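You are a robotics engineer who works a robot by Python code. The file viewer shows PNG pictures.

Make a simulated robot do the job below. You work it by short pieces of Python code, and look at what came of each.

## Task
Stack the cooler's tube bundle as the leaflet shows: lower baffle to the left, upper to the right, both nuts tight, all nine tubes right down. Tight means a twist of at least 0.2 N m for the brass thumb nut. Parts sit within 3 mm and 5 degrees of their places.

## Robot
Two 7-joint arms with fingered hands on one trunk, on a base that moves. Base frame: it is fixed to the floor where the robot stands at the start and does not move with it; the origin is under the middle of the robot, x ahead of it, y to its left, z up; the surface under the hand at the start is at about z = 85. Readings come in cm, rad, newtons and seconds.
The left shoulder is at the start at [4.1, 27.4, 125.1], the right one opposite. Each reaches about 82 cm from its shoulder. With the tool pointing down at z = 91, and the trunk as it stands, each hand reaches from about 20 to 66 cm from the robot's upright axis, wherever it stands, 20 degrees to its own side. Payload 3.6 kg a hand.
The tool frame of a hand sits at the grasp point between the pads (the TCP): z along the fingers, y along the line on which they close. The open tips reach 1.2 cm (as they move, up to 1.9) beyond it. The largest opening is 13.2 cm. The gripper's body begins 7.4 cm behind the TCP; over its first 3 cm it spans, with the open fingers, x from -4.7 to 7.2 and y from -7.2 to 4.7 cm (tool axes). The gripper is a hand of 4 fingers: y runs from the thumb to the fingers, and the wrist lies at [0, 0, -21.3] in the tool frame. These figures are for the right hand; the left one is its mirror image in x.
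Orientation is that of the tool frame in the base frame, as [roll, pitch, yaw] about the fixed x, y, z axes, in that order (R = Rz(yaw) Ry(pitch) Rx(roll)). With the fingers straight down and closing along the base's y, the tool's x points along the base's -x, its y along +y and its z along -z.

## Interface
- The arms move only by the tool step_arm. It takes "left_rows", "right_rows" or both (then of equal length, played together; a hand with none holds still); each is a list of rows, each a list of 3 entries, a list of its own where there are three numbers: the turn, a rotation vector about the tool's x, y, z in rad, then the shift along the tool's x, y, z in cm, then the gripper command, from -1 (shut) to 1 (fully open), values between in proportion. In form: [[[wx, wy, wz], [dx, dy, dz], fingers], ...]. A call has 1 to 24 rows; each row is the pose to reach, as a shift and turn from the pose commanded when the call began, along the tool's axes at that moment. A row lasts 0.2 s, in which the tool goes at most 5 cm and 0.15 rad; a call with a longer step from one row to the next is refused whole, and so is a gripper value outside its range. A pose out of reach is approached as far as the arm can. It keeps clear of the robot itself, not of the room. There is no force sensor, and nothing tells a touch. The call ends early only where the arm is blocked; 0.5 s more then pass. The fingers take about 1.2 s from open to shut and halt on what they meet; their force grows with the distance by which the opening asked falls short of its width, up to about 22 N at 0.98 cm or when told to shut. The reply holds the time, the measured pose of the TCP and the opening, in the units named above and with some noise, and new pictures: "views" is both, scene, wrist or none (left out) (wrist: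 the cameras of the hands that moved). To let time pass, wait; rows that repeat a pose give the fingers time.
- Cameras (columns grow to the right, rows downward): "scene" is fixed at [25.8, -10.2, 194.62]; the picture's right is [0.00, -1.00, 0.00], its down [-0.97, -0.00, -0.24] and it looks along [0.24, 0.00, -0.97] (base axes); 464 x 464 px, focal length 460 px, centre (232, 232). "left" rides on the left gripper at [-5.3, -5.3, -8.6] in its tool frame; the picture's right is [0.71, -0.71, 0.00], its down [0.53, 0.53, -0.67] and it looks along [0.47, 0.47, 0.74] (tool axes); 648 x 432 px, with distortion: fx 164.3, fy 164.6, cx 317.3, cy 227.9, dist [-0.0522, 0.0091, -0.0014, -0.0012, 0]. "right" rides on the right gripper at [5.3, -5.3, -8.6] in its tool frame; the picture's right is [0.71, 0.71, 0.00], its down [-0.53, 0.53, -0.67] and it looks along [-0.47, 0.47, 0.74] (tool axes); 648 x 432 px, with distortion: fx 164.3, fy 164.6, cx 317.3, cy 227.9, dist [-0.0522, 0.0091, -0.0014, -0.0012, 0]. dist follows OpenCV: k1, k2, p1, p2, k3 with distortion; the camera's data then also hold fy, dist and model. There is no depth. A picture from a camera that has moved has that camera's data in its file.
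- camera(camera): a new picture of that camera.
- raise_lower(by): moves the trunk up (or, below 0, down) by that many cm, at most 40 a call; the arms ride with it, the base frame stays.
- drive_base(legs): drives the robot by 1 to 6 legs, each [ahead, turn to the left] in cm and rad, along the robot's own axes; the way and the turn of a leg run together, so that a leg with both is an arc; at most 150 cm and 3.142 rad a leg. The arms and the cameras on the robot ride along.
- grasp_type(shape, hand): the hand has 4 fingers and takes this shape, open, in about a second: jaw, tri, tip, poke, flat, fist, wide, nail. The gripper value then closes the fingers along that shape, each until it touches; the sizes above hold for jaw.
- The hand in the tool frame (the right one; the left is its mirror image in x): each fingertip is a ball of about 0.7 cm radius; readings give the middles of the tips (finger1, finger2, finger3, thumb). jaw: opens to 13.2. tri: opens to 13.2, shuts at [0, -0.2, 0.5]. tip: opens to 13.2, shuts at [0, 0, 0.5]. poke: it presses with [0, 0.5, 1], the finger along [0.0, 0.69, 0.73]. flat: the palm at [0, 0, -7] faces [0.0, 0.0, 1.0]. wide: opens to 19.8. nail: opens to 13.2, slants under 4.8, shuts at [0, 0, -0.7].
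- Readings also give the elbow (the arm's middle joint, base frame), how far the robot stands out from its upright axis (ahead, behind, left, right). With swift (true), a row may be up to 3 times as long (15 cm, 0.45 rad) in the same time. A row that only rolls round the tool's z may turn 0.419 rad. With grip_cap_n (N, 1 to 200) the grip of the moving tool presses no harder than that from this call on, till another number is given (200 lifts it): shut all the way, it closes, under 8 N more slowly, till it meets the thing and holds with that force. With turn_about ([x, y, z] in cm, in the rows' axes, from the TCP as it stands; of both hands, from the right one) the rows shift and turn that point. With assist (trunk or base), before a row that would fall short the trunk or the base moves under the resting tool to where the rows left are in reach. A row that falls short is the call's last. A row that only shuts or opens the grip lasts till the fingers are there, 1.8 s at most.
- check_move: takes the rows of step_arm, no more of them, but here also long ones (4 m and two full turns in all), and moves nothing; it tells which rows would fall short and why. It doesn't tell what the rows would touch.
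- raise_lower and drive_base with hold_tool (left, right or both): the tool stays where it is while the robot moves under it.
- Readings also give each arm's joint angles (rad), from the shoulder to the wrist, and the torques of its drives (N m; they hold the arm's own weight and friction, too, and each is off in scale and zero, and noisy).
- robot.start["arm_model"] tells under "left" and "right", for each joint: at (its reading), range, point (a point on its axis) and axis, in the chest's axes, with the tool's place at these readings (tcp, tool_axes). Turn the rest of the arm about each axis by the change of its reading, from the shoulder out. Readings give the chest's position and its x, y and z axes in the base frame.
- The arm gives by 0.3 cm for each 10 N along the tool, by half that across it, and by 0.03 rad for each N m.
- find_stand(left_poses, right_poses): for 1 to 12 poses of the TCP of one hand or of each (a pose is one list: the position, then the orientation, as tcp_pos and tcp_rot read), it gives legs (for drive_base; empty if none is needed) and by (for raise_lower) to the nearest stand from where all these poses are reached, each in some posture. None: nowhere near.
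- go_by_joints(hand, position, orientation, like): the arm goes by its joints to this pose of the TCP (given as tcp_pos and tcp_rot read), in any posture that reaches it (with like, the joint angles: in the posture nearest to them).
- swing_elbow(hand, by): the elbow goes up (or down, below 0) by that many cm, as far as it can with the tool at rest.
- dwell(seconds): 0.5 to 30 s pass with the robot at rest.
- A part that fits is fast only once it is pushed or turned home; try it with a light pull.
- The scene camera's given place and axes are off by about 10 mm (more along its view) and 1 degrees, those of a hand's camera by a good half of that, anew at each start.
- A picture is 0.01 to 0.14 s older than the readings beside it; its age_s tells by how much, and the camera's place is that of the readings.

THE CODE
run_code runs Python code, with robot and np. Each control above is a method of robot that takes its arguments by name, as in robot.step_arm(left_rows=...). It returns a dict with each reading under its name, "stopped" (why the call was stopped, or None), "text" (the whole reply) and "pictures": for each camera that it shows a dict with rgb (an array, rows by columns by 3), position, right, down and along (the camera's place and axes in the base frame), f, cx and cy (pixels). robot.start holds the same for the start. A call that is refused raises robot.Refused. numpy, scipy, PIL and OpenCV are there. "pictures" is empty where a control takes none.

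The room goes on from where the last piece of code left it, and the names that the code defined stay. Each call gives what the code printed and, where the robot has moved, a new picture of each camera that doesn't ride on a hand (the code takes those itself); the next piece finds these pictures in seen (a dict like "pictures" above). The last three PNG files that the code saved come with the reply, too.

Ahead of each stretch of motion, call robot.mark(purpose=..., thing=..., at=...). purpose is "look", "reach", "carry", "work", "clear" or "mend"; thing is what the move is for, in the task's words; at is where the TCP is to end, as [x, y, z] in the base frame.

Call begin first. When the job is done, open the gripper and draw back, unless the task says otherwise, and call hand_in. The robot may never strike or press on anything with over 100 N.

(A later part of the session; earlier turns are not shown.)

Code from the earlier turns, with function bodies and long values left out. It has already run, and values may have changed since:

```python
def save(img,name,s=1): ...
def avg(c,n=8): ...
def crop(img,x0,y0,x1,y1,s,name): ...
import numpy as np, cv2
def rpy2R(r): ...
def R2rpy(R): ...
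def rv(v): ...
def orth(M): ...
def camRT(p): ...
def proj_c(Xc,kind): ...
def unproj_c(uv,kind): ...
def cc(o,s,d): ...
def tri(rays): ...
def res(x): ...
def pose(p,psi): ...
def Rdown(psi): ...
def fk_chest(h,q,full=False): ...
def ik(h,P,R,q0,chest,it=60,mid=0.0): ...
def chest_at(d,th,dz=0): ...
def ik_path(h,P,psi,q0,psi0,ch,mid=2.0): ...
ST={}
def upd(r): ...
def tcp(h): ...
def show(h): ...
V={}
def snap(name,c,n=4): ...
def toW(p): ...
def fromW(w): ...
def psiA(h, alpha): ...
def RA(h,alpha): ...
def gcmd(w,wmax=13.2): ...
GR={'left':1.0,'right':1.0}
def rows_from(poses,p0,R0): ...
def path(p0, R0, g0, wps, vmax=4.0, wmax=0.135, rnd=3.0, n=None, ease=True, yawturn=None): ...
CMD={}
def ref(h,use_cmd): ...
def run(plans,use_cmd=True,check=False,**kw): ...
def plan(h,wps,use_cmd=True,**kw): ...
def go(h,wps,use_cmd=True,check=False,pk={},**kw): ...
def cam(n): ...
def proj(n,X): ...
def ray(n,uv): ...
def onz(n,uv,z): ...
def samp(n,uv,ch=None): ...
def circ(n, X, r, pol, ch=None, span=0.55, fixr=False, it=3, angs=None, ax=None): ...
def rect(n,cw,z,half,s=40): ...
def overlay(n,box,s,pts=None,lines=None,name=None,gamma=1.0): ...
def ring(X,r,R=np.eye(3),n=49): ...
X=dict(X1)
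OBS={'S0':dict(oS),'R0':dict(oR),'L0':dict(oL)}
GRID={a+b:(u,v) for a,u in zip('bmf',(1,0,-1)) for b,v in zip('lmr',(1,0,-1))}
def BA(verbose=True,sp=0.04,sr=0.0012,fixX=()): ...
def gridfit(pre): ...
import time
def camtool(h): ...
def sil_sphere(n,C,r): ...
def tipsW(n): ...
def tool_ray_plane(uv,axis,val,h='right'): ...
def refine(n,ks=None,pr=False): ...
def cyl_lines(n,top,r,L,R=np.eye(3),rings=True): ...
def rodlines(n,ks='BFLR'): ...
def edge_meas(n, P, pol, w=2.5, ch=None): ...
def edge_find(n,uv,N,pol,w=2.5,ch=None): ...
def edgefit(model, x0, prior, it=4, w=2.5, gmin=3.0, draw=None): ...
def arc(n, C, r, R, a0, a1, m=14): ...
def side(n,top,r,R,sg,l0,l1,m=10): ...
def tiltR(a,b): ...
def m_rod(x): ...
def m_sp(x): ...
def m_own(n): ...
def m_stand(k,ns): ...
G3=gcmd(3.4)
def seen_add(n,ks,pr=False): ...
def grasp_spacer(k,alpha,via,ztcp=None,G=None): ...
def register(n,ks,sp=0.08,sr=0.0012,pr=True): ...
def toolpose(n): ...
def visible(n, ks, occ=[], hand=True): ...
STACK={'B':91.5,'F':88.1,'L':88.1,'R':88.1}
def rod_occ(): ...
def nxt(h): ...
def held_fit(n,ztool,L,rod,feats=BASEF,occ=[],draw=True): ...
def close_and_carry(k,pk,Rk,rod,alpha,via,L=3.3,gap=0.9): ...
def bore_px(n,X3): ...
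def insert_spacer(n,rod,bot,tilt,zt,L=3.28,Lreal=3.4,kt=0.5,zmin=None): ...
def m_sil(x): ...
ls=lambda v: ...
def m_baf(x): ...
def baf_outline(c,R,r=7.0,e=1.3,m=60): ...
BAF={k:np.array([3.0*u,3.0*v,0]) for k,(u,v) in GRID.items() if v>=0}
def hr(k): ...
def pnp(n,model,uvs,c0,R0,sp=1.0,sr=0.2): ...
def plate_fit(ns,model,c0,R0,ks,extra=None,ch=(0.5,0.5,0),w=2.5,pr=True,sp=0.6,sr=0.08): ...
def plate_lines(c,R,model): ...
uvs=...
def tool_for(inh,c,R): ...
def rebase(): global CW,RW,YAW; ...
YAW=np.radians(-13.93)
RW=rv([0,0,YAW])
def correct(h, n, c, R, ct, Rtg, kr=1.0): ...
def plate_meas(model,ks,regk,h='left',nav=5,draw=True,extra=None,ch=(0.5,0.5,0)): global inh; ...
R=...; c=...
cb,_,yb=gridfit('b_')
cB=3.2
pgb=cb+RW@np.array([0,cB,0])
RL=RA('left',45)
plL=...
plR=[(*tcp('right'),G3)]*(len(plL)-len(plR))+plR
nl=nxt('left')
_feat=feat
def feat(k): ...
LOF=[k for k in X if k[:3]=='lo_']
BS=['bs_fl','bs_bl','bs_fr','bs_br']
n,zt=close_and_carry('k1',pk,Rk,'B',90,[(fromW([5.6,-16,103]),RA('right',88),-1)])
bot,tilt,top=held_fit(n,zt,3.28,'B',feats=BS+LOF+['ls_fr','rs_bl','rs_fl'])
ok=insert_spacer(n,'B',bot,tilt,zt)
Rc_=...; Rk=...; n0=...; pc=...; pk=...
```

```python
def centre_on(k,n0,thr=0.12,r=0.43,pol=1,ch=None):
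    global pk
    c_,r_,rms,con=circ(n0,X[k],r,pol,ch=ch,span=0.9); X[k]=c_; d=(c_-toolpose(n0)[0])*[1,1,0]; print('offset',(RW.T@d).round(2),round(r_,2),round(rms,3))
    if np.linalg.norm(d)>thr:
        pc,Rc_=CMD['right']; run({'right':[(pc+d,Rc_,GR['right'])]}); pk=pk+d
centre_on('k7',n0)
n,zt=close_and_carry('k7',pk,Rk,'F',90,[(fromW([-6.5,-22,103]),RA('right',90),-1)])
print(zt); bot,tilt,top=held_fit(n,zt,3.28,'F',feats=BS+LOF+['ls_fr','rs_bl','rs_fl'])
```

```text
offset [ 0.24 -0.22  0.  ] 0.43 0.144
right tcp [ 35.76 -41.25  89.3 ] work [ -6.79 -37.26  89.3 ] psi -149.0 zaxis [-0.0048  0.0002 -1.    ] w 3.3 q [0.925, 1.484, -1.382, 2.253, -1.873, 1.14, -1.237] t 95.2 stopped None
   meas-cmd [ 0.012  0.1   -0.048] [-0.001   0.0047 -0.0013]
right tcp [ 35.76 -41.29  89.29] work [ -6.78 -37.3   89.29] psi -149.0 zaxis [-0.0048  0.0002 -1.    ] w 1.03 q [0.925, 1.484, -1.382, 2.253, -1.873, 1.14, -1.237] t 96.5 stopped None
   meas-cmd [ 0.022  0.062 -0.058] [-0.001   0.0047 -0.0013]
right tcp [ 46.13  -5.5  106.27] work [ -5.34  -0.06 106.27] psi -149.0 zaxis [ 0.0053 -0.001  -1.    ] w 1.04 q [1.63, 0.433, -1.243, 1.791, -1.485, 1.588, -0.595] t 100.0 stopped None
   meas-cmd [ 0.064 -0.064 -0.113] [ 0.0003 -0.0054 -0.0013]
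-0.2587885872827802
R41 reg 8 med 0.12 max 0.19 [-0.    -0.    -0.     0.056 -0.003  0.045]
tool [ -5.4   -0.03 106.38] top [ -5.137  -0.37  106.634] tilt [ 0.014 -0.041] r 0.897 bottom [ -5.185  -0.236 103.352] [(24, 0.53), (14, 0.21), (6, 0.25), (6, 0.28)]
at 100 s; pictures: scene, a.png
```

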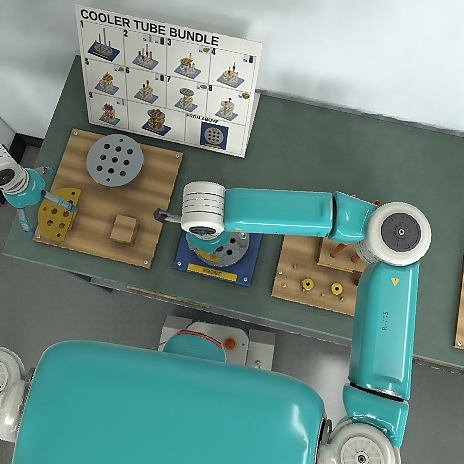

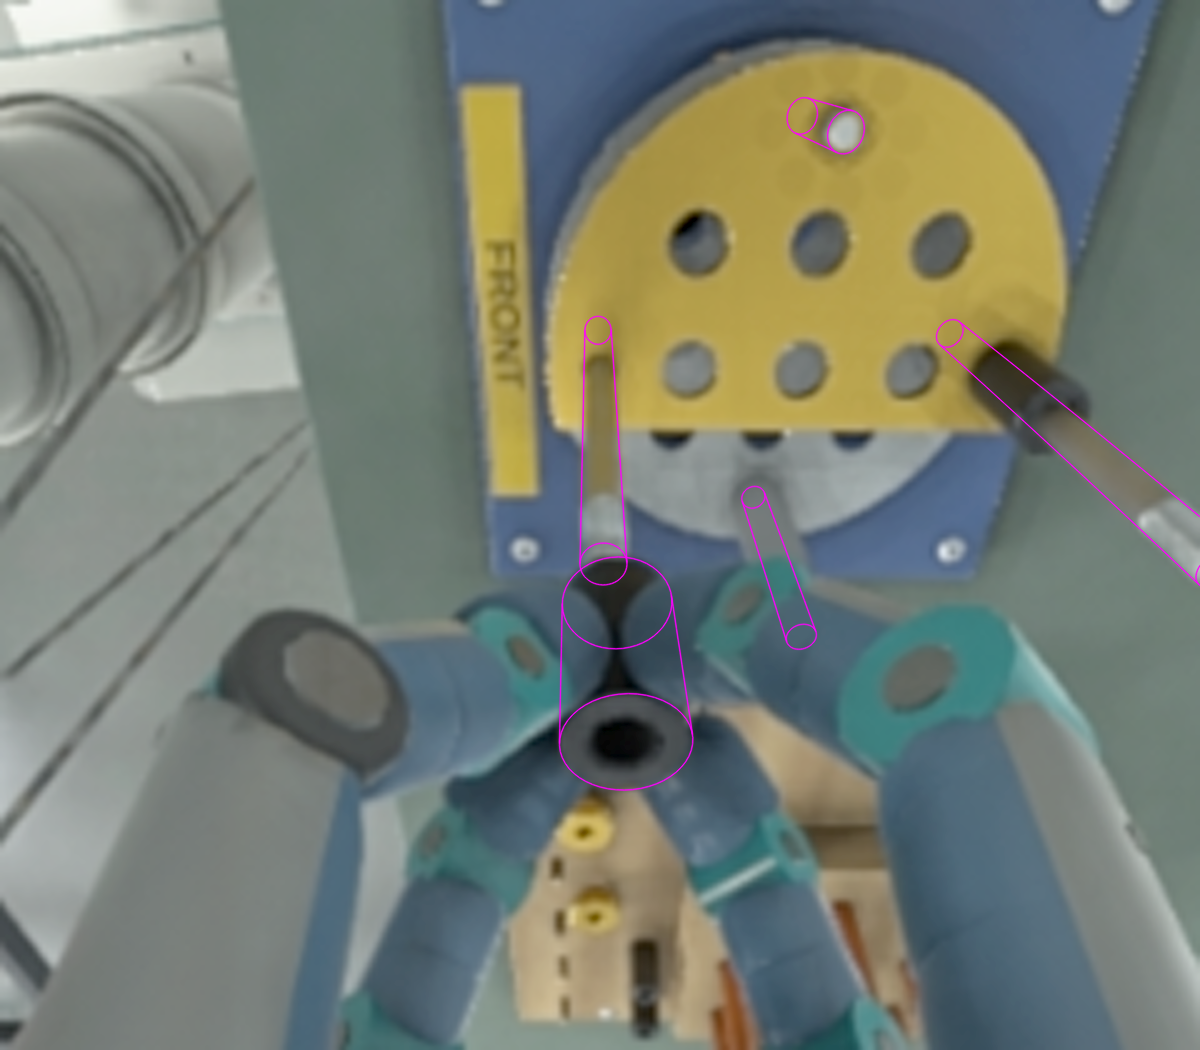

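```python
bot,tilt,top=held_fit(n,-0.35,3.28,'F',feats=BS+LOF+['ls_fr','rs_bl','rs_fl'],draw=False)
ok=insert_spacer(n,'F',bot,tilt,-0.35); print(ok,STACK)
```

```text
R41 reg 8 med 0.12 max 0.19 [-0.    -0.    -0.     0.056 -0.003  0.045]
tool [ -5.4   -0.03 106.38] top [ -5.152  -0.29  106.726] tilt [ 0.013 -0.035] r 0.884 bottom [ -5.193  -0.177 103.443] [(24, 0.54), (14, 0.21), (6, 0.26), (6, 0.37)]
right tcp [ 45.86  -5.25 103.97] work [ -5.66   0.11 103.97] psi -149.1 zaxis [ 0.0042 -0.0168 -0.9998] w 1.04 q [1.604, 0.401, -1.286, 1.784, -1.529, 1.566, -0.583] t 101.7 stopped None
   meas-cmd [-0.033 -0.114  0.191] [ 0.0021 -0.0019 -0.0022]
slip px [0 0] corr 0.87
right tcp [45.89 -5.24 96.33] work [-5.63  0.13 96.33] psi -149.1 zaxis [ 0.0042 -0.0168 -0.9998] w 1.03 q [1.492, 0.358, -1.403, 1.761, -1.67, 1.466, -0.585] t 103.2 stopped None
   meas-cmd [-0.006 -0.097  0.188] [ 0.0021 -0.0019 -0.0022]
right tcp [46.01 -5.31 96.28] work [-5.5   0.09 96.28] psi -149.2 zaxis [ 0.0042 -0.0168 -0.9998] w 3.22 q [1.492, 0.358, -1.403, 1.758, -1.67, 1.466, -0.588] t 104.4 stopped None
   meas-cmd [ 0.127 -0.136  0.138] [ 0.0021 -0.0019 -0.0042]
True {'B': 95.45, 'F': 95.45, 'L': 92.05, 'R': np.float64(95.43223857175423)}
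at 104 s; pictures: scene, b.png
```

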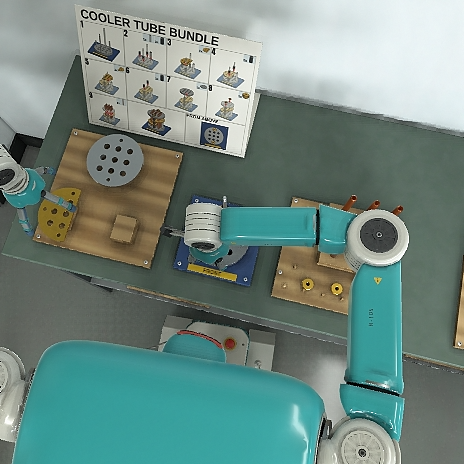

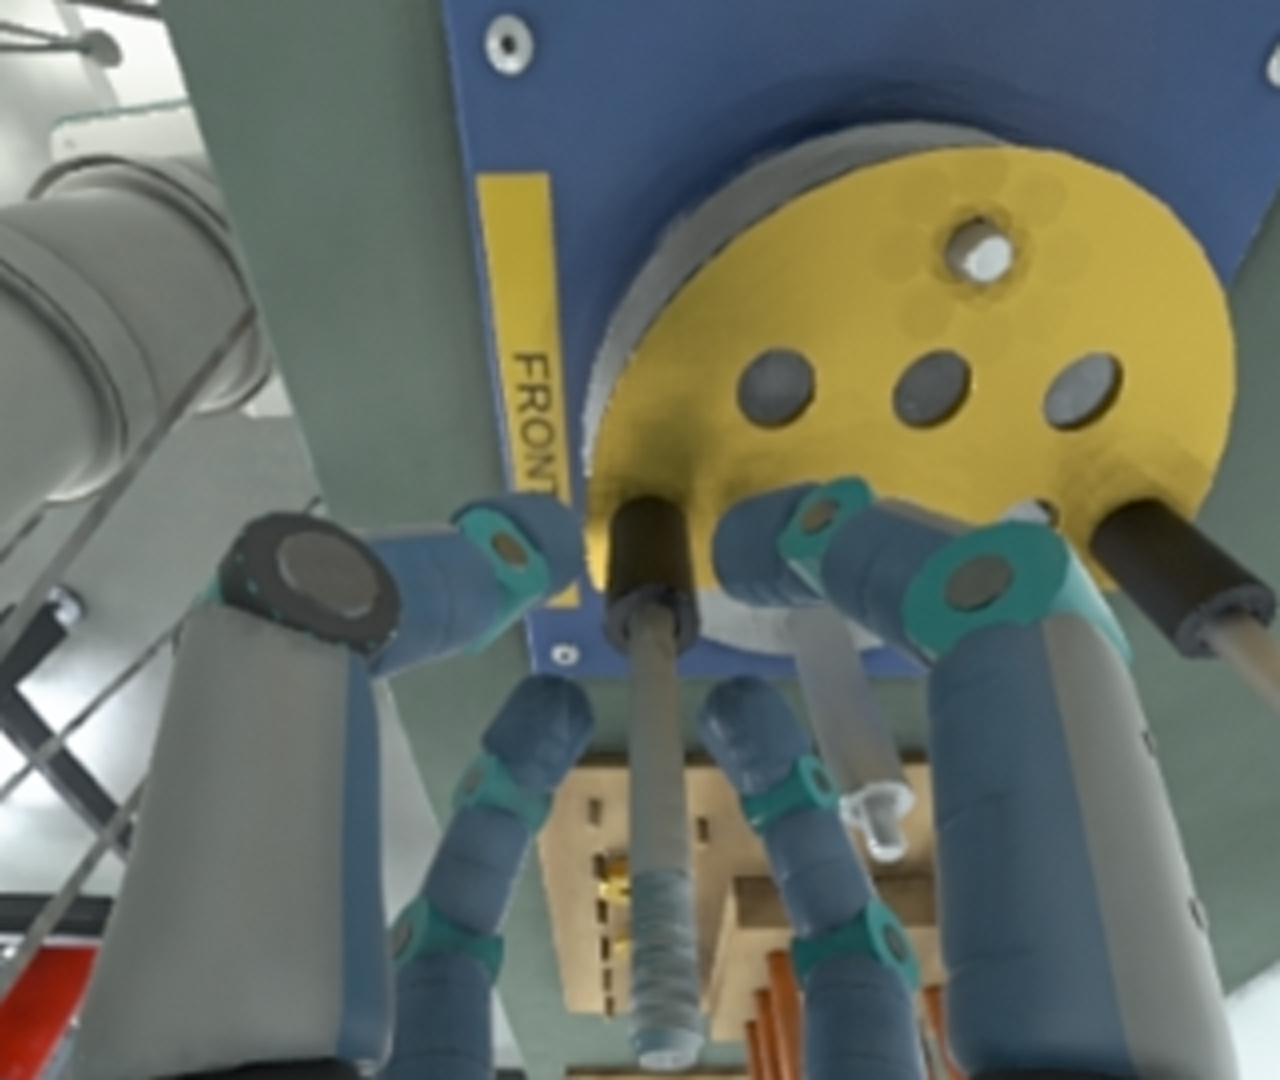

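```python
zb=86.35
print('bottom',[toW(p).round(2) for p in onz('R40',[(120+995/2.8,0),(120+820/2.8,470/2.8)],zb)])
for z in(89.0,89.35,89.7): print('top',z,[toW(p).round(2) for p in onz('R40',[(120+1145/2.8,0),(120+950/2.8,390/2.8),(120+880/2.8,520/2.8)],z)])
print({k:toW(X[k]).round(2) for k in X if k[:2] in('k5','k6','t_','tb','bl','n1','n2','rs')})
overlay('R40',(330,110,500,290),7,lines=cyl_lines('R40',X['k5'],0.87,3.3)+cyl_lines('R40',X['k6'],0.87,3.3),gamma=0.6,name='a.png');
overlay('R9',(250,190,440,330),7,gamma=0.7,name='b.png');
overlay('L35',(440,230,648,400),6,gamma=0.8,name='c.png');
```

```text
bottom [array([ -0.49, -27.01,  86.35]), array([ -0.54, -34.45,  86.35])]
top 89.0 [array([ -0.27, -27.76,  89.  ]), array([ -0.2 , -31.91,  89.  ]), array([ -0.35, -34.49,  89.  ])]
top 89.35 [array([ -0.55, -27.84,  89.35]), array([ -0.48, -31.84,  89.35]), array([ -0.62, -34.31,  89.35])]
top 89.7 [array([ -0.82, -27.93,  89.7 ]), array([ -0.75, -31.76,  89.7 ]), array([ -0.89, -34.14,  89.7 ])]
{'blk_fl': array([ -0.77, -23.96,  88.9 ]), 'k5': array([ -2.66, -34.36,  89.73]), 'k6': array([ -2.5 , -38.59,  89.73]), 'n1': array([ -6.03, -22.74,  87.93]), 'n2': array([ -5.52, -29.56,  87.93]), 'rs_bl': array([ 14.08, -15.88,  86.51]), 'rs_br': array([ 13.91, -42.12,  86.5 ]), 'rs_fl': array([ -4.53, -15.89,  86.5 ]), 't_bl': array([ 11.96, -27.07, 101.88]), 't_bm': array([ 11.97, -32.02, 101.88]), 't_br': array([ 11.93, -36.97, 101.88]), 't_fl': array([  1.97, -27.07, 101.88]), 't_fm': array([  1.92, -32.02, 101.88]), 't_fr': array([  2.  , -36.98, 101.88]), 't_ml': array([  6.94, -27.05, 101.88]), 't_mm': array([  6.94, -32.02, 101.88]), 't_mr': array([  6.97, -36.99, 101.88]), 'tb_fl': array([  1.97, -26.97,  89.06]), 'tb_fm': array([  1.97, -31.97,  89.11]), 'tb_fr':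 array([  1.95, -36.99,  89.06]), 'rs_fr': array([ -4.61, -42.04,  86.5 ])}
at 104 s; pictures: a.png, b.png, c.png
```

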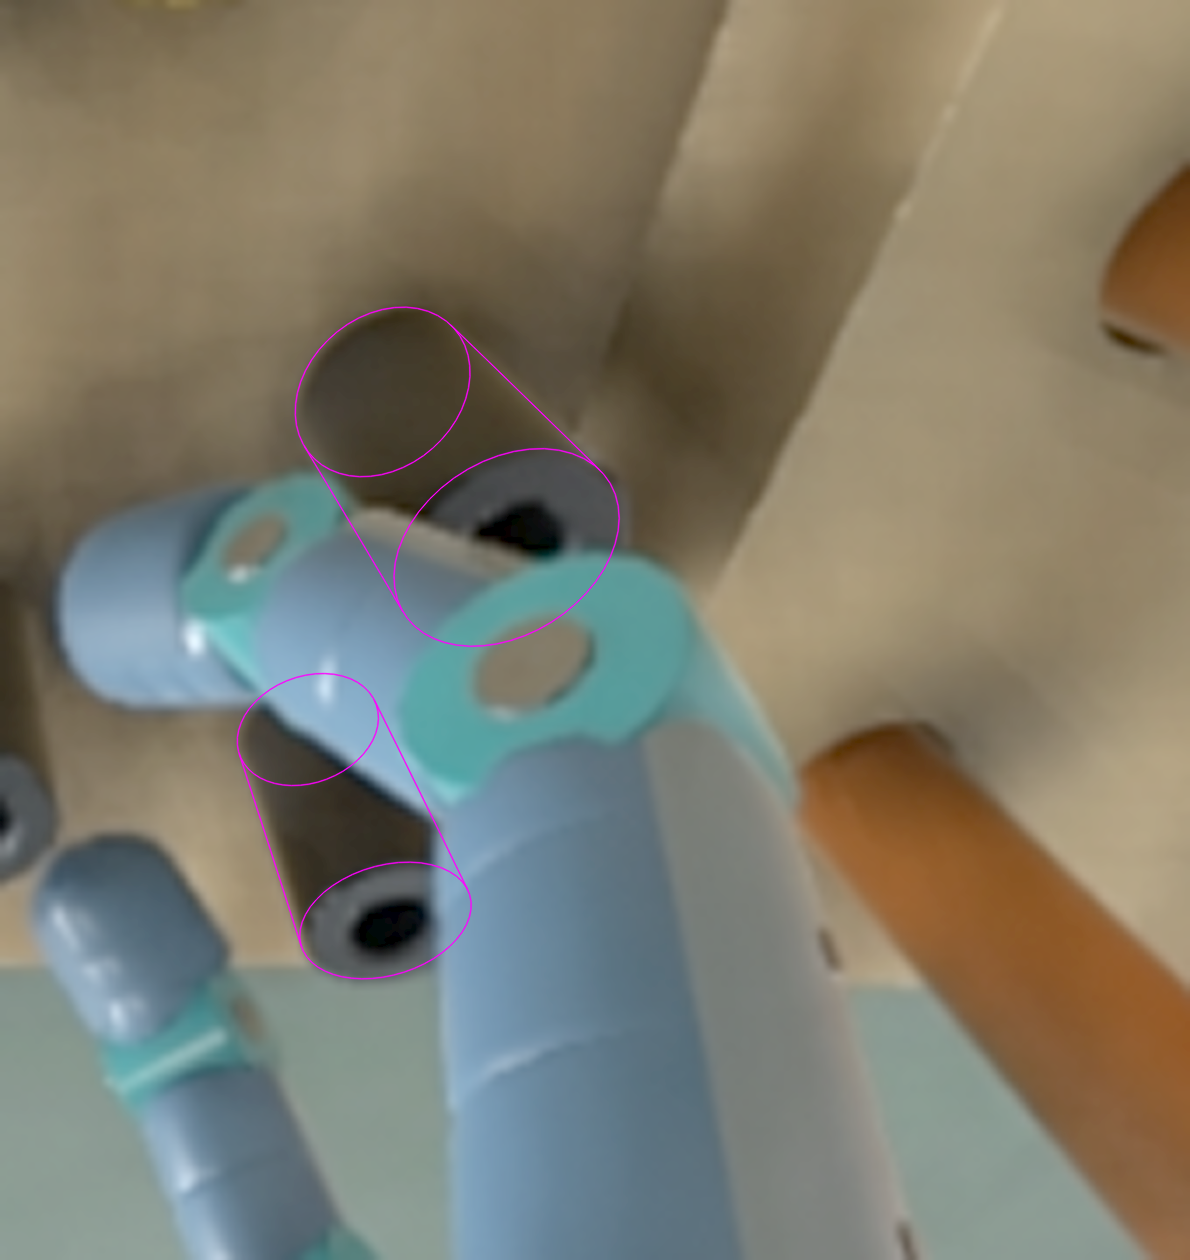

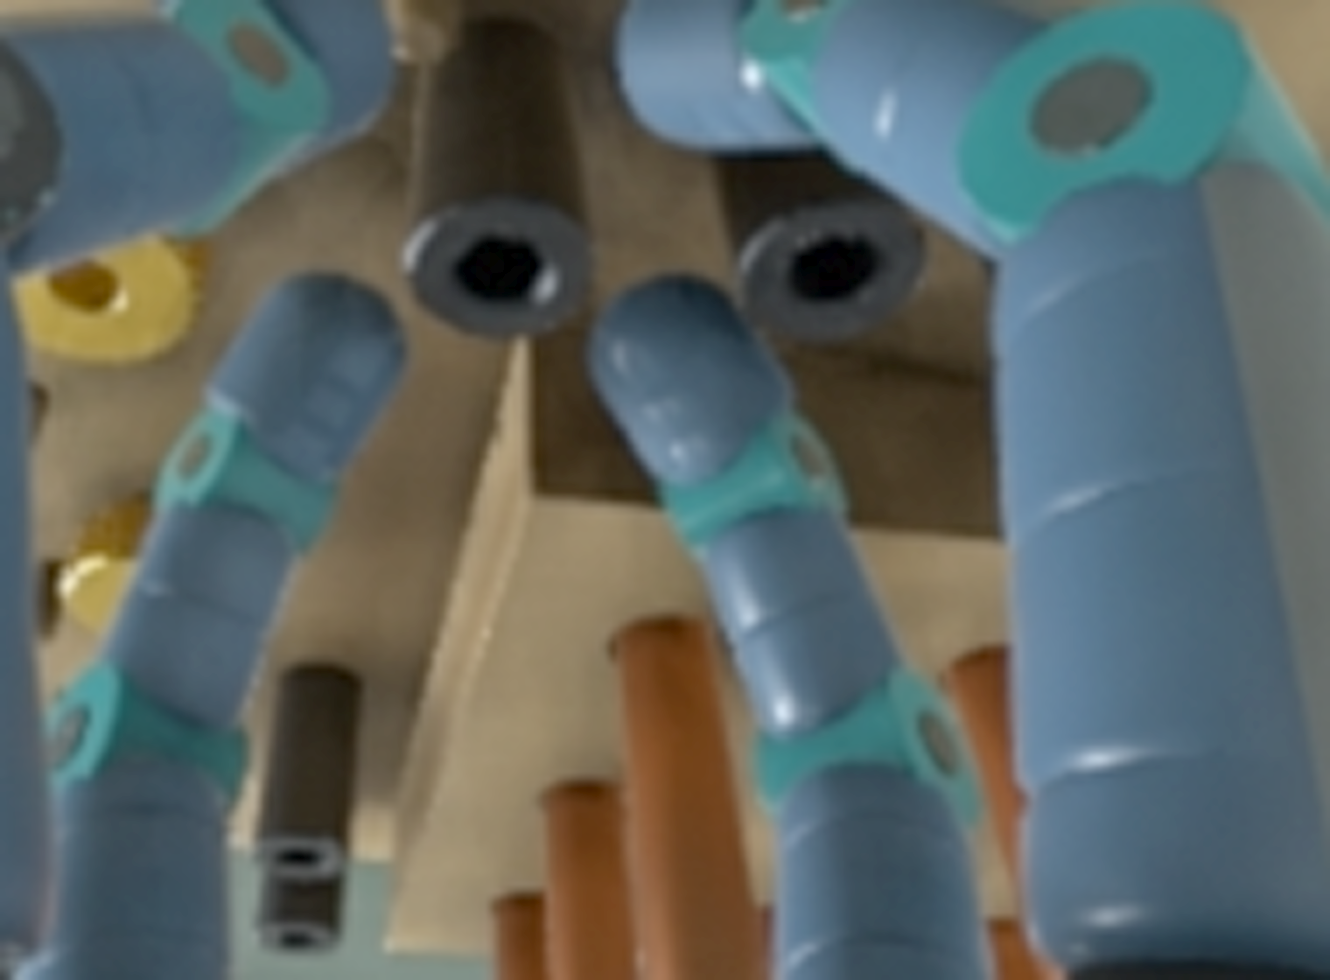

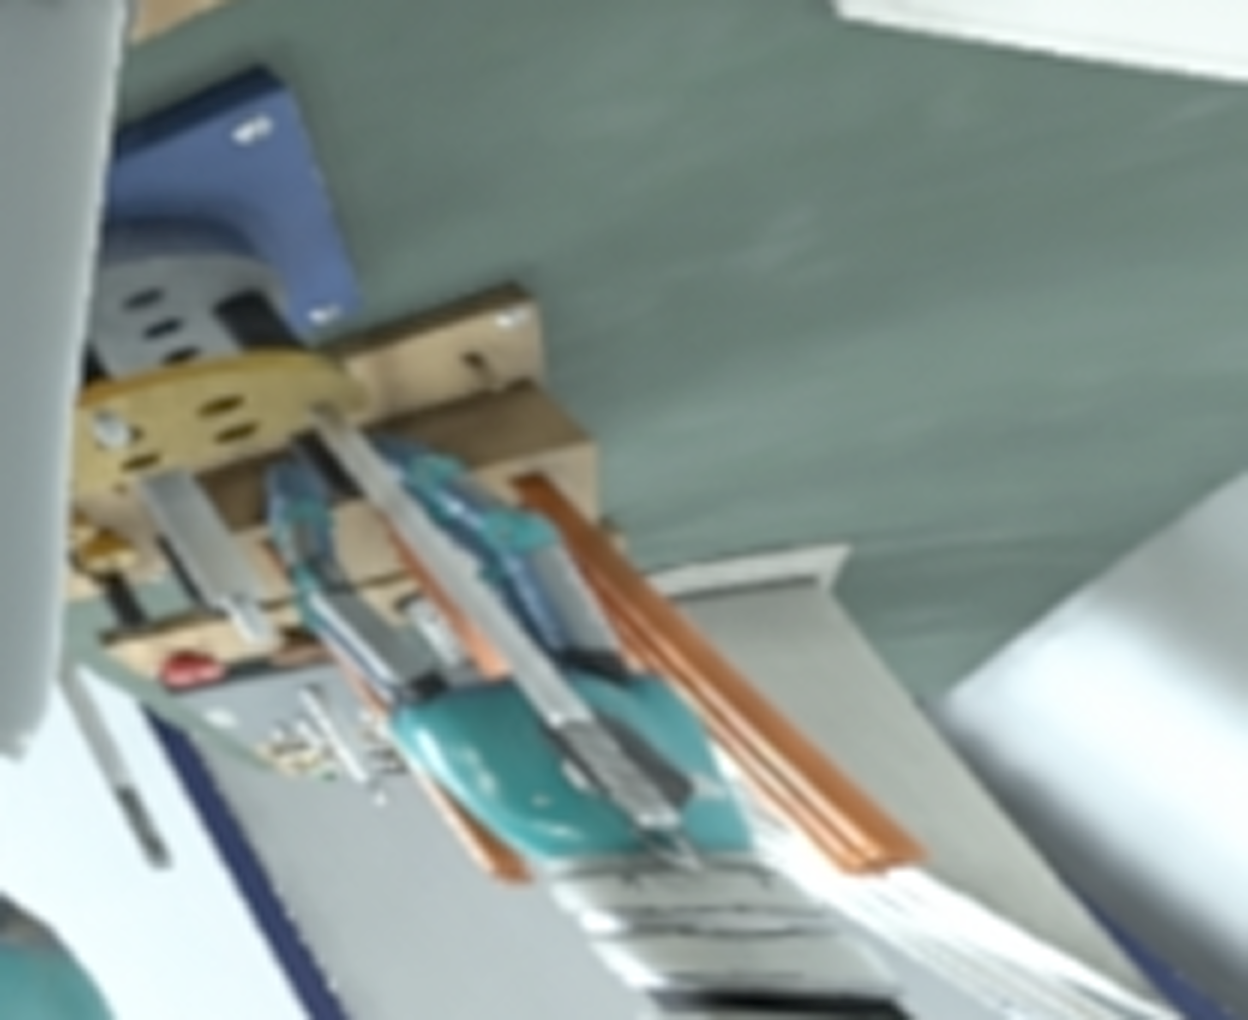

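```python
def tilted(R,deg): return RW@rv([0,-np.radians(deg),0])@RW.T@R   # wrist leans toward -u
RT12=tilted(RA('right',90),12); print(RW.T@RT12[:,2])
G2=gcmd(2.1)
nlb=[m for m in V if m[0]=='L'][-1]
PF=[k for k in X if k[:2]=='p_']
register(nlb,visible(nlb,PF+['bs_bl','ls_br']))
cb,Rb=plate_fit([nlb],BAF,cb,RW,{nlb:list(BAF)})
P,Rt=toolpose(nlb); print(toW(P),toW(tcp('left')[0]))
pgb=cb+Rb@np.array([0,cB,0]); pgb[2]=cb[2]-0.15
RLb=rv([0,0,np.arctan2(Rb[1,0],Rb[0,0])-YAW])@RA('left',45)
CMD['left']=(P,Rt)
pc,Rc_=CMD['right']=tcp('right')
pw=X['k5']+[0,0,3.0]+RW@[-0.1,0,0]
plR=plan('right',[(np.r_[pc[:2],105.5],RA('right',90),G3),(fromW([-6,-14,106]),RA('right',90),G2),(fromW([-6,-31,101]),RT12,G2),(pw+[0,0,2],RT12,G2),(pw,RT12,G2,1.3)])
plL=plan('left',[(pgb+[0,0,2.0],RLb,1.0,2),(pgb,RLb,1.0,2)])
plL=[(P,Rt,1.0)]*(len(plR)-len(plL))+plL
robot.mark(purpose='reach',thing='upper baffle (right hand: next black spacer)',at=pgb.round(1).tolist())
run({'left':plL,'right':plR})
print(ST['right_fingertips'])
nl=nxt('left'); snap(nl,'left',4); nr=nxt('right'); snap(nr,'right',5)
P,Rt=toolpose(nl); c,R=plate_fit([nl],BAF,cb,Rb,{nl:list(uvs)}); print(toW(P)-toW(c))
overlay(nl,(120,80,520,380),3,lines=plate_lines(c,R,BAF)+[sil_sphere(nl,t,0.7) for t in tipsW(nl)],name='a.png');
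overlay(nr,(120,0,600,400),2.8,{k:X[k] for k in X if k[:2] in('k5','k6','n1','n2')},lines=[sil_sphere(nr,t,0.7) for t in tipsW(nr)],gamma=0.7,name='b.png');
```

```text
[ 0.20791169  0.         -0.9781476 ]
L35 reg 12 med 0.09 max 0.30 [ 0.001 -0.001 -0.     0.008  0.025  0.078]
plate [-3.494 37.461 89.931] rot(work) [ 0.0068  0.0008 -0.001 ] r [0.736 0.422] sd [0.009 0.007 0.017 0.004 0.003 0.001] [(24, 0.17), (24, 0.12), (24, 0.11), (24, 0.16), (24, 0.09), (24, 0.18), (24, 0.17), (24, 0.25), (24, 0.19)]
[-3.30579425 40.89203625 96.74718263] [-3.4432752  40.86534306 96.71      ]
left tcp [57.55 33.6  89.93] work [-3.66 40.64 89.93] psi 76.0 zaxis [-0.0047  0.0001 -1.    ] w 13.1 q [1.201, 1.424, -1.599, 1.878, -1.607, 1.066, 0.628] t 107.9 stopped None
   meas-cmd [-0.173 -0.025  0.149] [-0.001   0.0046 -0.0001]
right tcp [ 40.45 -39.25  92.61] work [ -2.72 -34.19  92.61] psi -148.0 zaxis [ 0.2013 -0.0487 -0.9783] w 2.09 q [0.993, 1.459, -1.319, 2.335, -2.025, 1.176, -1.075] t 107.9 stopped None
   meas-cmd [ 0.034  0.169 -0.117] [0.     0.0008 0.0058]
[[1.72, -0.05, 0.54], [-0.06, 1.82, 0.48], [-1.67, 0.06, 0.5], [-0.02, -1.65, 0.61]]
plate [-3.497 37.401 89.865] rot(work) [ 0.0029  0.0006 -0.0004] r [0.742 0.432] sd [0.009 0.006 0.01  0.002 0.002 0.001] [(24, 0.2), (24, 0.14), (24, 0.12), (24, 0.12), (24, 0.19), (24, 0.15), (24, 0.15), (24, 0.27)]
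[-0.1412021   3.02529791  0.0556101 ]
at 108 s; pictures: scene, a.png, b.png
```

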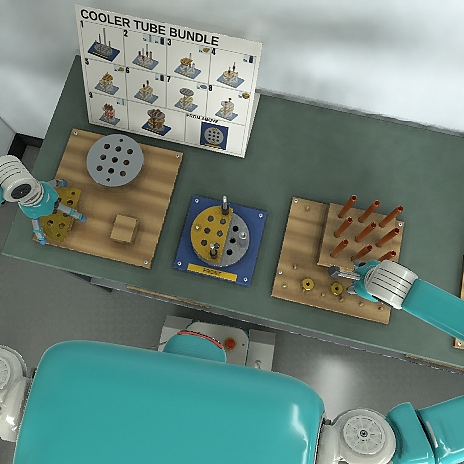

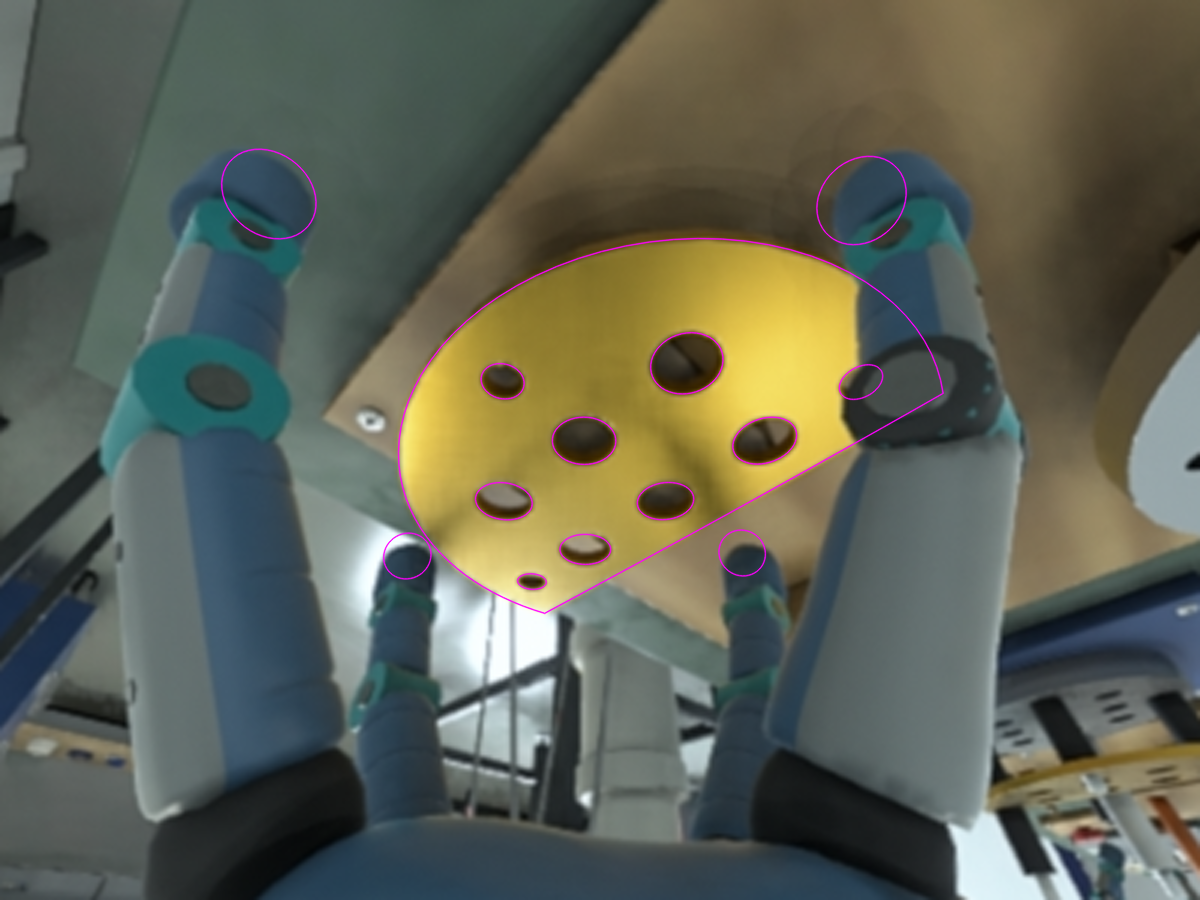

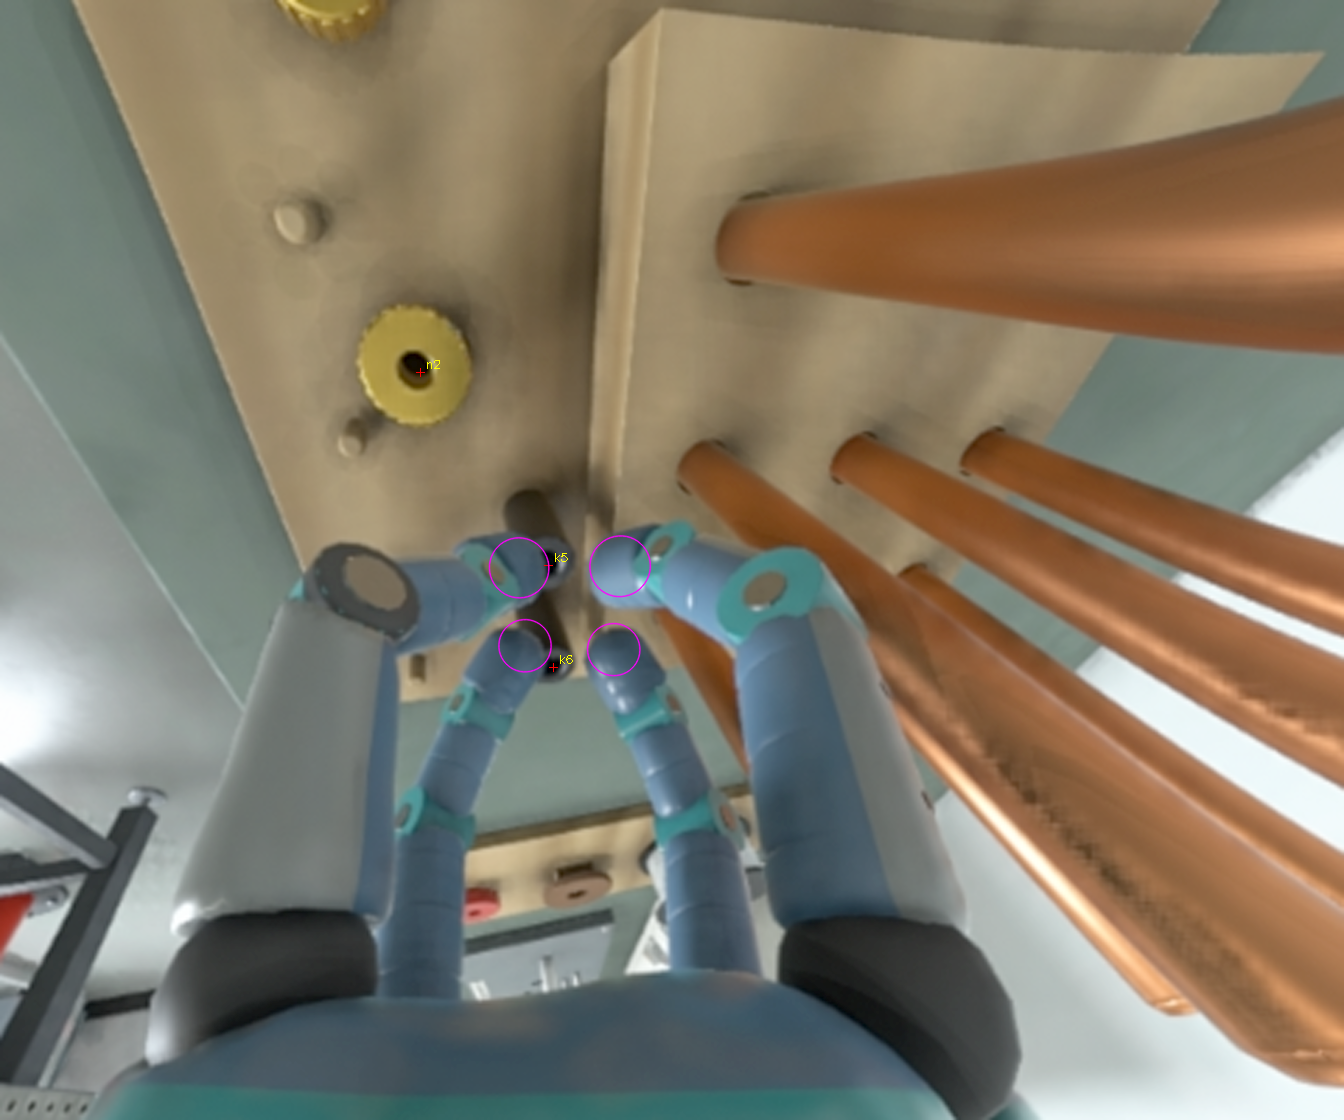

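```python
pc,Rc_=CMD['left']; p1=pc+RW@[0.12,0.1,-0.2]
run({'left':[(p1,Rc_,1.0)]})
run({'left':[(p1,Rc_,-1.0)]},grip_cap_n=10); print(ST['left_fingertips'])
if abs(ST['left_fingertips'][0][0])>4.4:
    upd(robot.dwell(seconds=0.8)); print(ST['left_fingertips'])
robot.mark(purpose='carry',thing='upper baffle onto the rods, to the right',at=fromW([0,-3.3,95.8]).round(1).tolist())
run({'left':[(p1+[0,0,z],Rc_,-1) for z in(0.3,1.0,2.0,3.0)]}); print(ST['left_fingertips'])
nl=nxt('left'); snap(nl,'left',4)
P,Rt=toolpose(nl); c,R=plate_fit([nl],BAF,P+RW@[0,-3.3,0.15],Rb,{nl:list(uvs)},w=4); print(toW(P)-toW(c))
inh=(Rt.T@(c-P),Rt.T@R)
overlay(nl,(170,110,480,320),4,lines=plate_lines(c,R,BAF),name='a.png');
```

```text
left tcp [57.62 33.55 89.72] work [-3.58 40.6  89.72] psi 76.0 zaxis [-0.0047  0.0001 -1.    ] w 13.1 q [1.197, 1.419, -1.6, 1.871, -1.609, 1.063, 0.625] t 108.5 stopped None
   meas-cmd [-0.213 -0.157  0.139] [-0.001   0.0046 -0.0001]
left tcp [57.67 33.55 89.72] work [-3.54 40.62 89.72] psi 76.0 zaxis [-0.0047  0.0001 -1.    ] w 11.43 q [1.197, 1.419, -1.6, 1.869, -1.609, 1.063, 0.625] t 109.6 stopped None
   meas-cmd [-0.165 -0.145  0.139] [-0.001   0.0046 -0.0001]
[[-5.93, 0.02, 0.63], [0.01, 6.77, 0.48], [5.66, 0.03, 0.49], [-0.03, -6.85, 0.47]]
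[[-4.63, 0.0, 0.68], [0.01, 6.72, 0.63], [5.37, -0.03, 0.47], [-0.03, -6.85, 0.47]]
left tcp [57.63 33.59 92.66] work [-3.58 40.64 92.66] psi 76.0 zaxis [-0.0047  0.0001 -1.    ] w 7.34 q [1.257, 1.463, -1.597, 1.904, -1.564, 1.108, 0.613] t 111.9 stopped None
   meas-cmd [-0.213 -0.116  0.079] [-0.001   0.0046 -0.0001]
[[-2.55, 0.01, 0.51], [0.03, 5.31, 0.54], [3.26, 0.04, 0.48], [0.02, -4.88, 0.48]]
plate [-3.758 37.325 92.39 ] rot(work) [0.0004 0.0157 0.0059] r [0.916 0.702] sd [0.026 0.02  0.034 0.007 0.004 0.003] [(13, 0.54), (11, 0.5), (7, 0.71), (11, 0.96), (8, 0.98), (21, 0.9), (11, 0.85), (15, 0.74)]
[0.14516347 3.29080228 0.23996719]
at 114 s; pictures: scene, a.png
```

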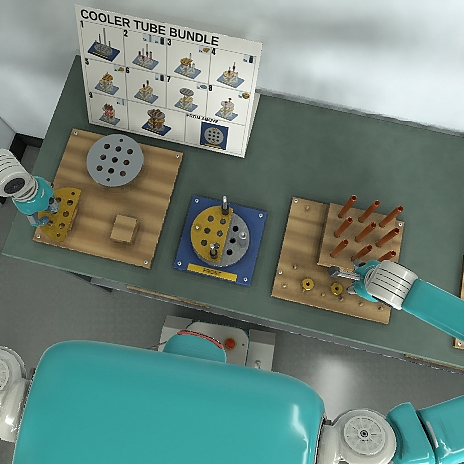

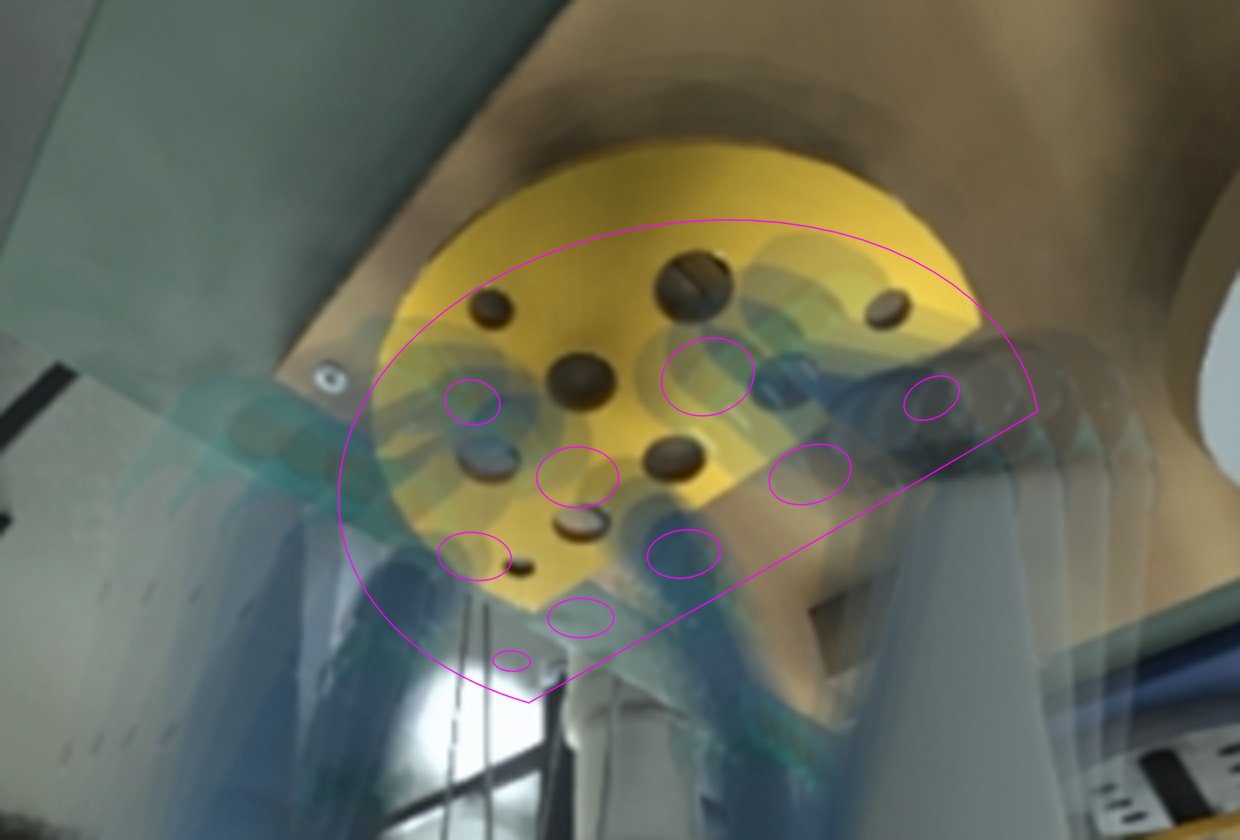

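```python
time.sleep(1.5)
nl=nxt('left'); snap(nl,'left',4); V[nl]['tips']=V[nl]['tips']*0.3
register(nl,['p_f','p_fl','p_fm','p_fr','p_ml','p_mm','p_mr','p_bl','p_bm','p_br'])
P,Rt=toolpose(nl)
ks=['l','bl','b','ml','f']
c,R=plate_fit([nl],BAF,cb,Rb,{nl:ks},w=3); print(toW(P)-toW(c),toW(cb))
overlay(nl,(120,60,648,380),2.5,lines=plate_lines(c,R,BAF),name='a.png');
```

```text
L47 reg 7 med 0.10 max 0.20 [-0.    -0.     0.     0.061 -0.032  0.124]
plate [-3.476 37.486 89.922] rot(work) [ 0.0081  0.0042 -0.0028] r [0.741 0.434] sd [0.008 0.008 0.013 0.004 0.002 0.002] [(24, 0.11), (24, 0.15), (24, 0.15), (13, 0.21), (19, 0.42)]
[-0.06836733  3.11275272  2.83116653] [-3.4941429  37.46053611 89.93050157]
at 114 s; pictures: a.png
```

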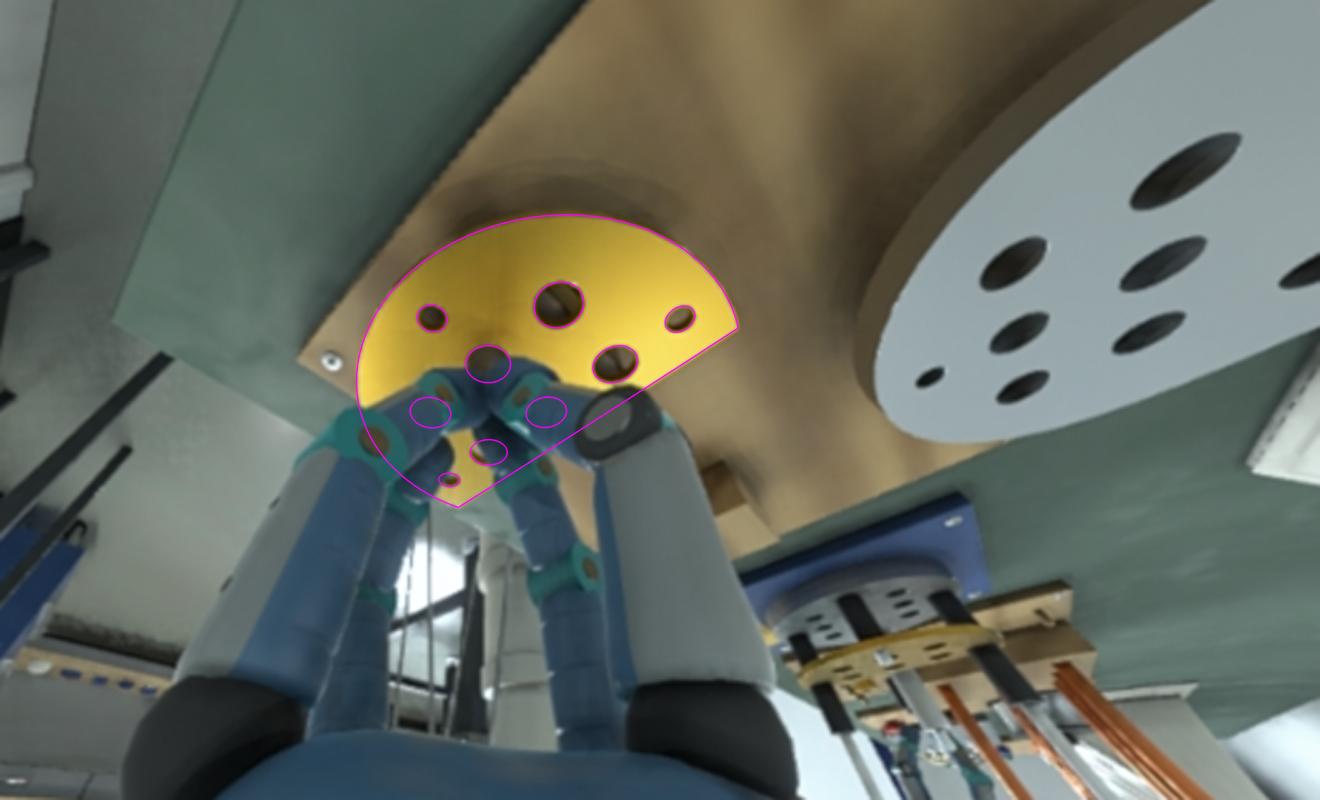

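```python
cb,Rb=c,R
pc,Rc_=CMD['left']; p1=pc+(cb+RW@[0,3.15,0]-P); p1[2]=pc[2]+(cb[2]-0.25-P[2])
robot.mark(purpose='mend',thing='upper baffle (grip it anew)',at=p1.round(1).tolist())
run({'left':[(pc,Rc_,1.0)]}); print(ST['left_fingertips'])
run({'left':[(p1+[0,0,z],Rc_,1.0) for z in(2.4,1.3,0.4,0)]})
run({'left':[(p1,Rc_,-1.0)]},grip_cap_n=11); print(ST['left_fingertips'])
upd(robot.dwell(seconds=2.0)); print(ST['left_fingertips'],ST['left_gripper_width'],ST['time'])
nl=nxt('left'); snap(nl,'left',4)
P,Rt=toolpose(nl); c,R=plate_fit([nl],BAF,cb,Rb,{nl:list(uvs)},w=4); print(toW(P)-toW(c))
overlay(nl,(170,110,480,320),4,lines=plate_lines(c,R,BAF),name='a.png');
```

```text
left tcp [57.64 33.57 92.65] work [-3.57 40.63 92.65] psi 76.0 zaxis [-0.0047  0.0001 -1.    ] w 13.03 q [1.257, 1.463, -1.597, 1.904, -1.564, 1.108, 0.613] t 115.8 stopped None
   meas-cmd [-0.199 -0.133  0.069] [-0.001   0.0046 -0.0001]
[[-7.34, 0.03, 0.53], [0.02, 7.27, 0.48], [7.32, 0.05, 0.5], [0.05, -7.3, 0.54]]
left tcp [57.62 33.56 89.56] work [-3.59 40.61 89.56] psi 76.0 zaxis [-0.0057  0.0004 -1.    ] w 13.04 q [1.201, 1.414, -1.614, 1.862, -1.609, 1.052, 0.621] t 116.9 stopped None
   meas-cmd [-0.284 -0.184  0.061] [-0.001   0.0056 -0.0001]
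left tcp [57.61 33.54 89.59] work [-3.59 40.59 89.59] psi 76.0 zaxis [-0.0047  0.0001 -1.    ] w 11.06 q [1.201, 1.415, -1.613, 1.862, -1.609, 1.052, 0.621] t 118.2 stopped None
   meas-cmd [-0.289 -0.206  0.091] [-0.001   0.0046 -0.0001]
[[-5.45, 0.08, 0.48], [0.05, 6.75, 0.46], [5.48, -0.01, 0.53], [-0.11, -6.8, 0.46]]
[[-3.79, -0.01, 0.52], [0.03, 6.35, 0.5], [5.43, 0.02, 0.55], [-0.02, -6.18, 0.52]] 9.56 120.4
plate [-3.643 37.273 89.891] rot(work) [ 0.0032 -0.0002 -0.002 ] r [0.738 0.427] sd [0.009 0.006 0.009 0.002 0.001 0.001] [(24, 0.11), (24, 0.15), (24, 0.14), (24, 0.11), (24, 0.22), (24, 0.13), (24, 0.26), (24, 0.2)]
[ 0.10867096  3.38200819 -0.32819183]
at 120 s; pictures: scene, a.png
```

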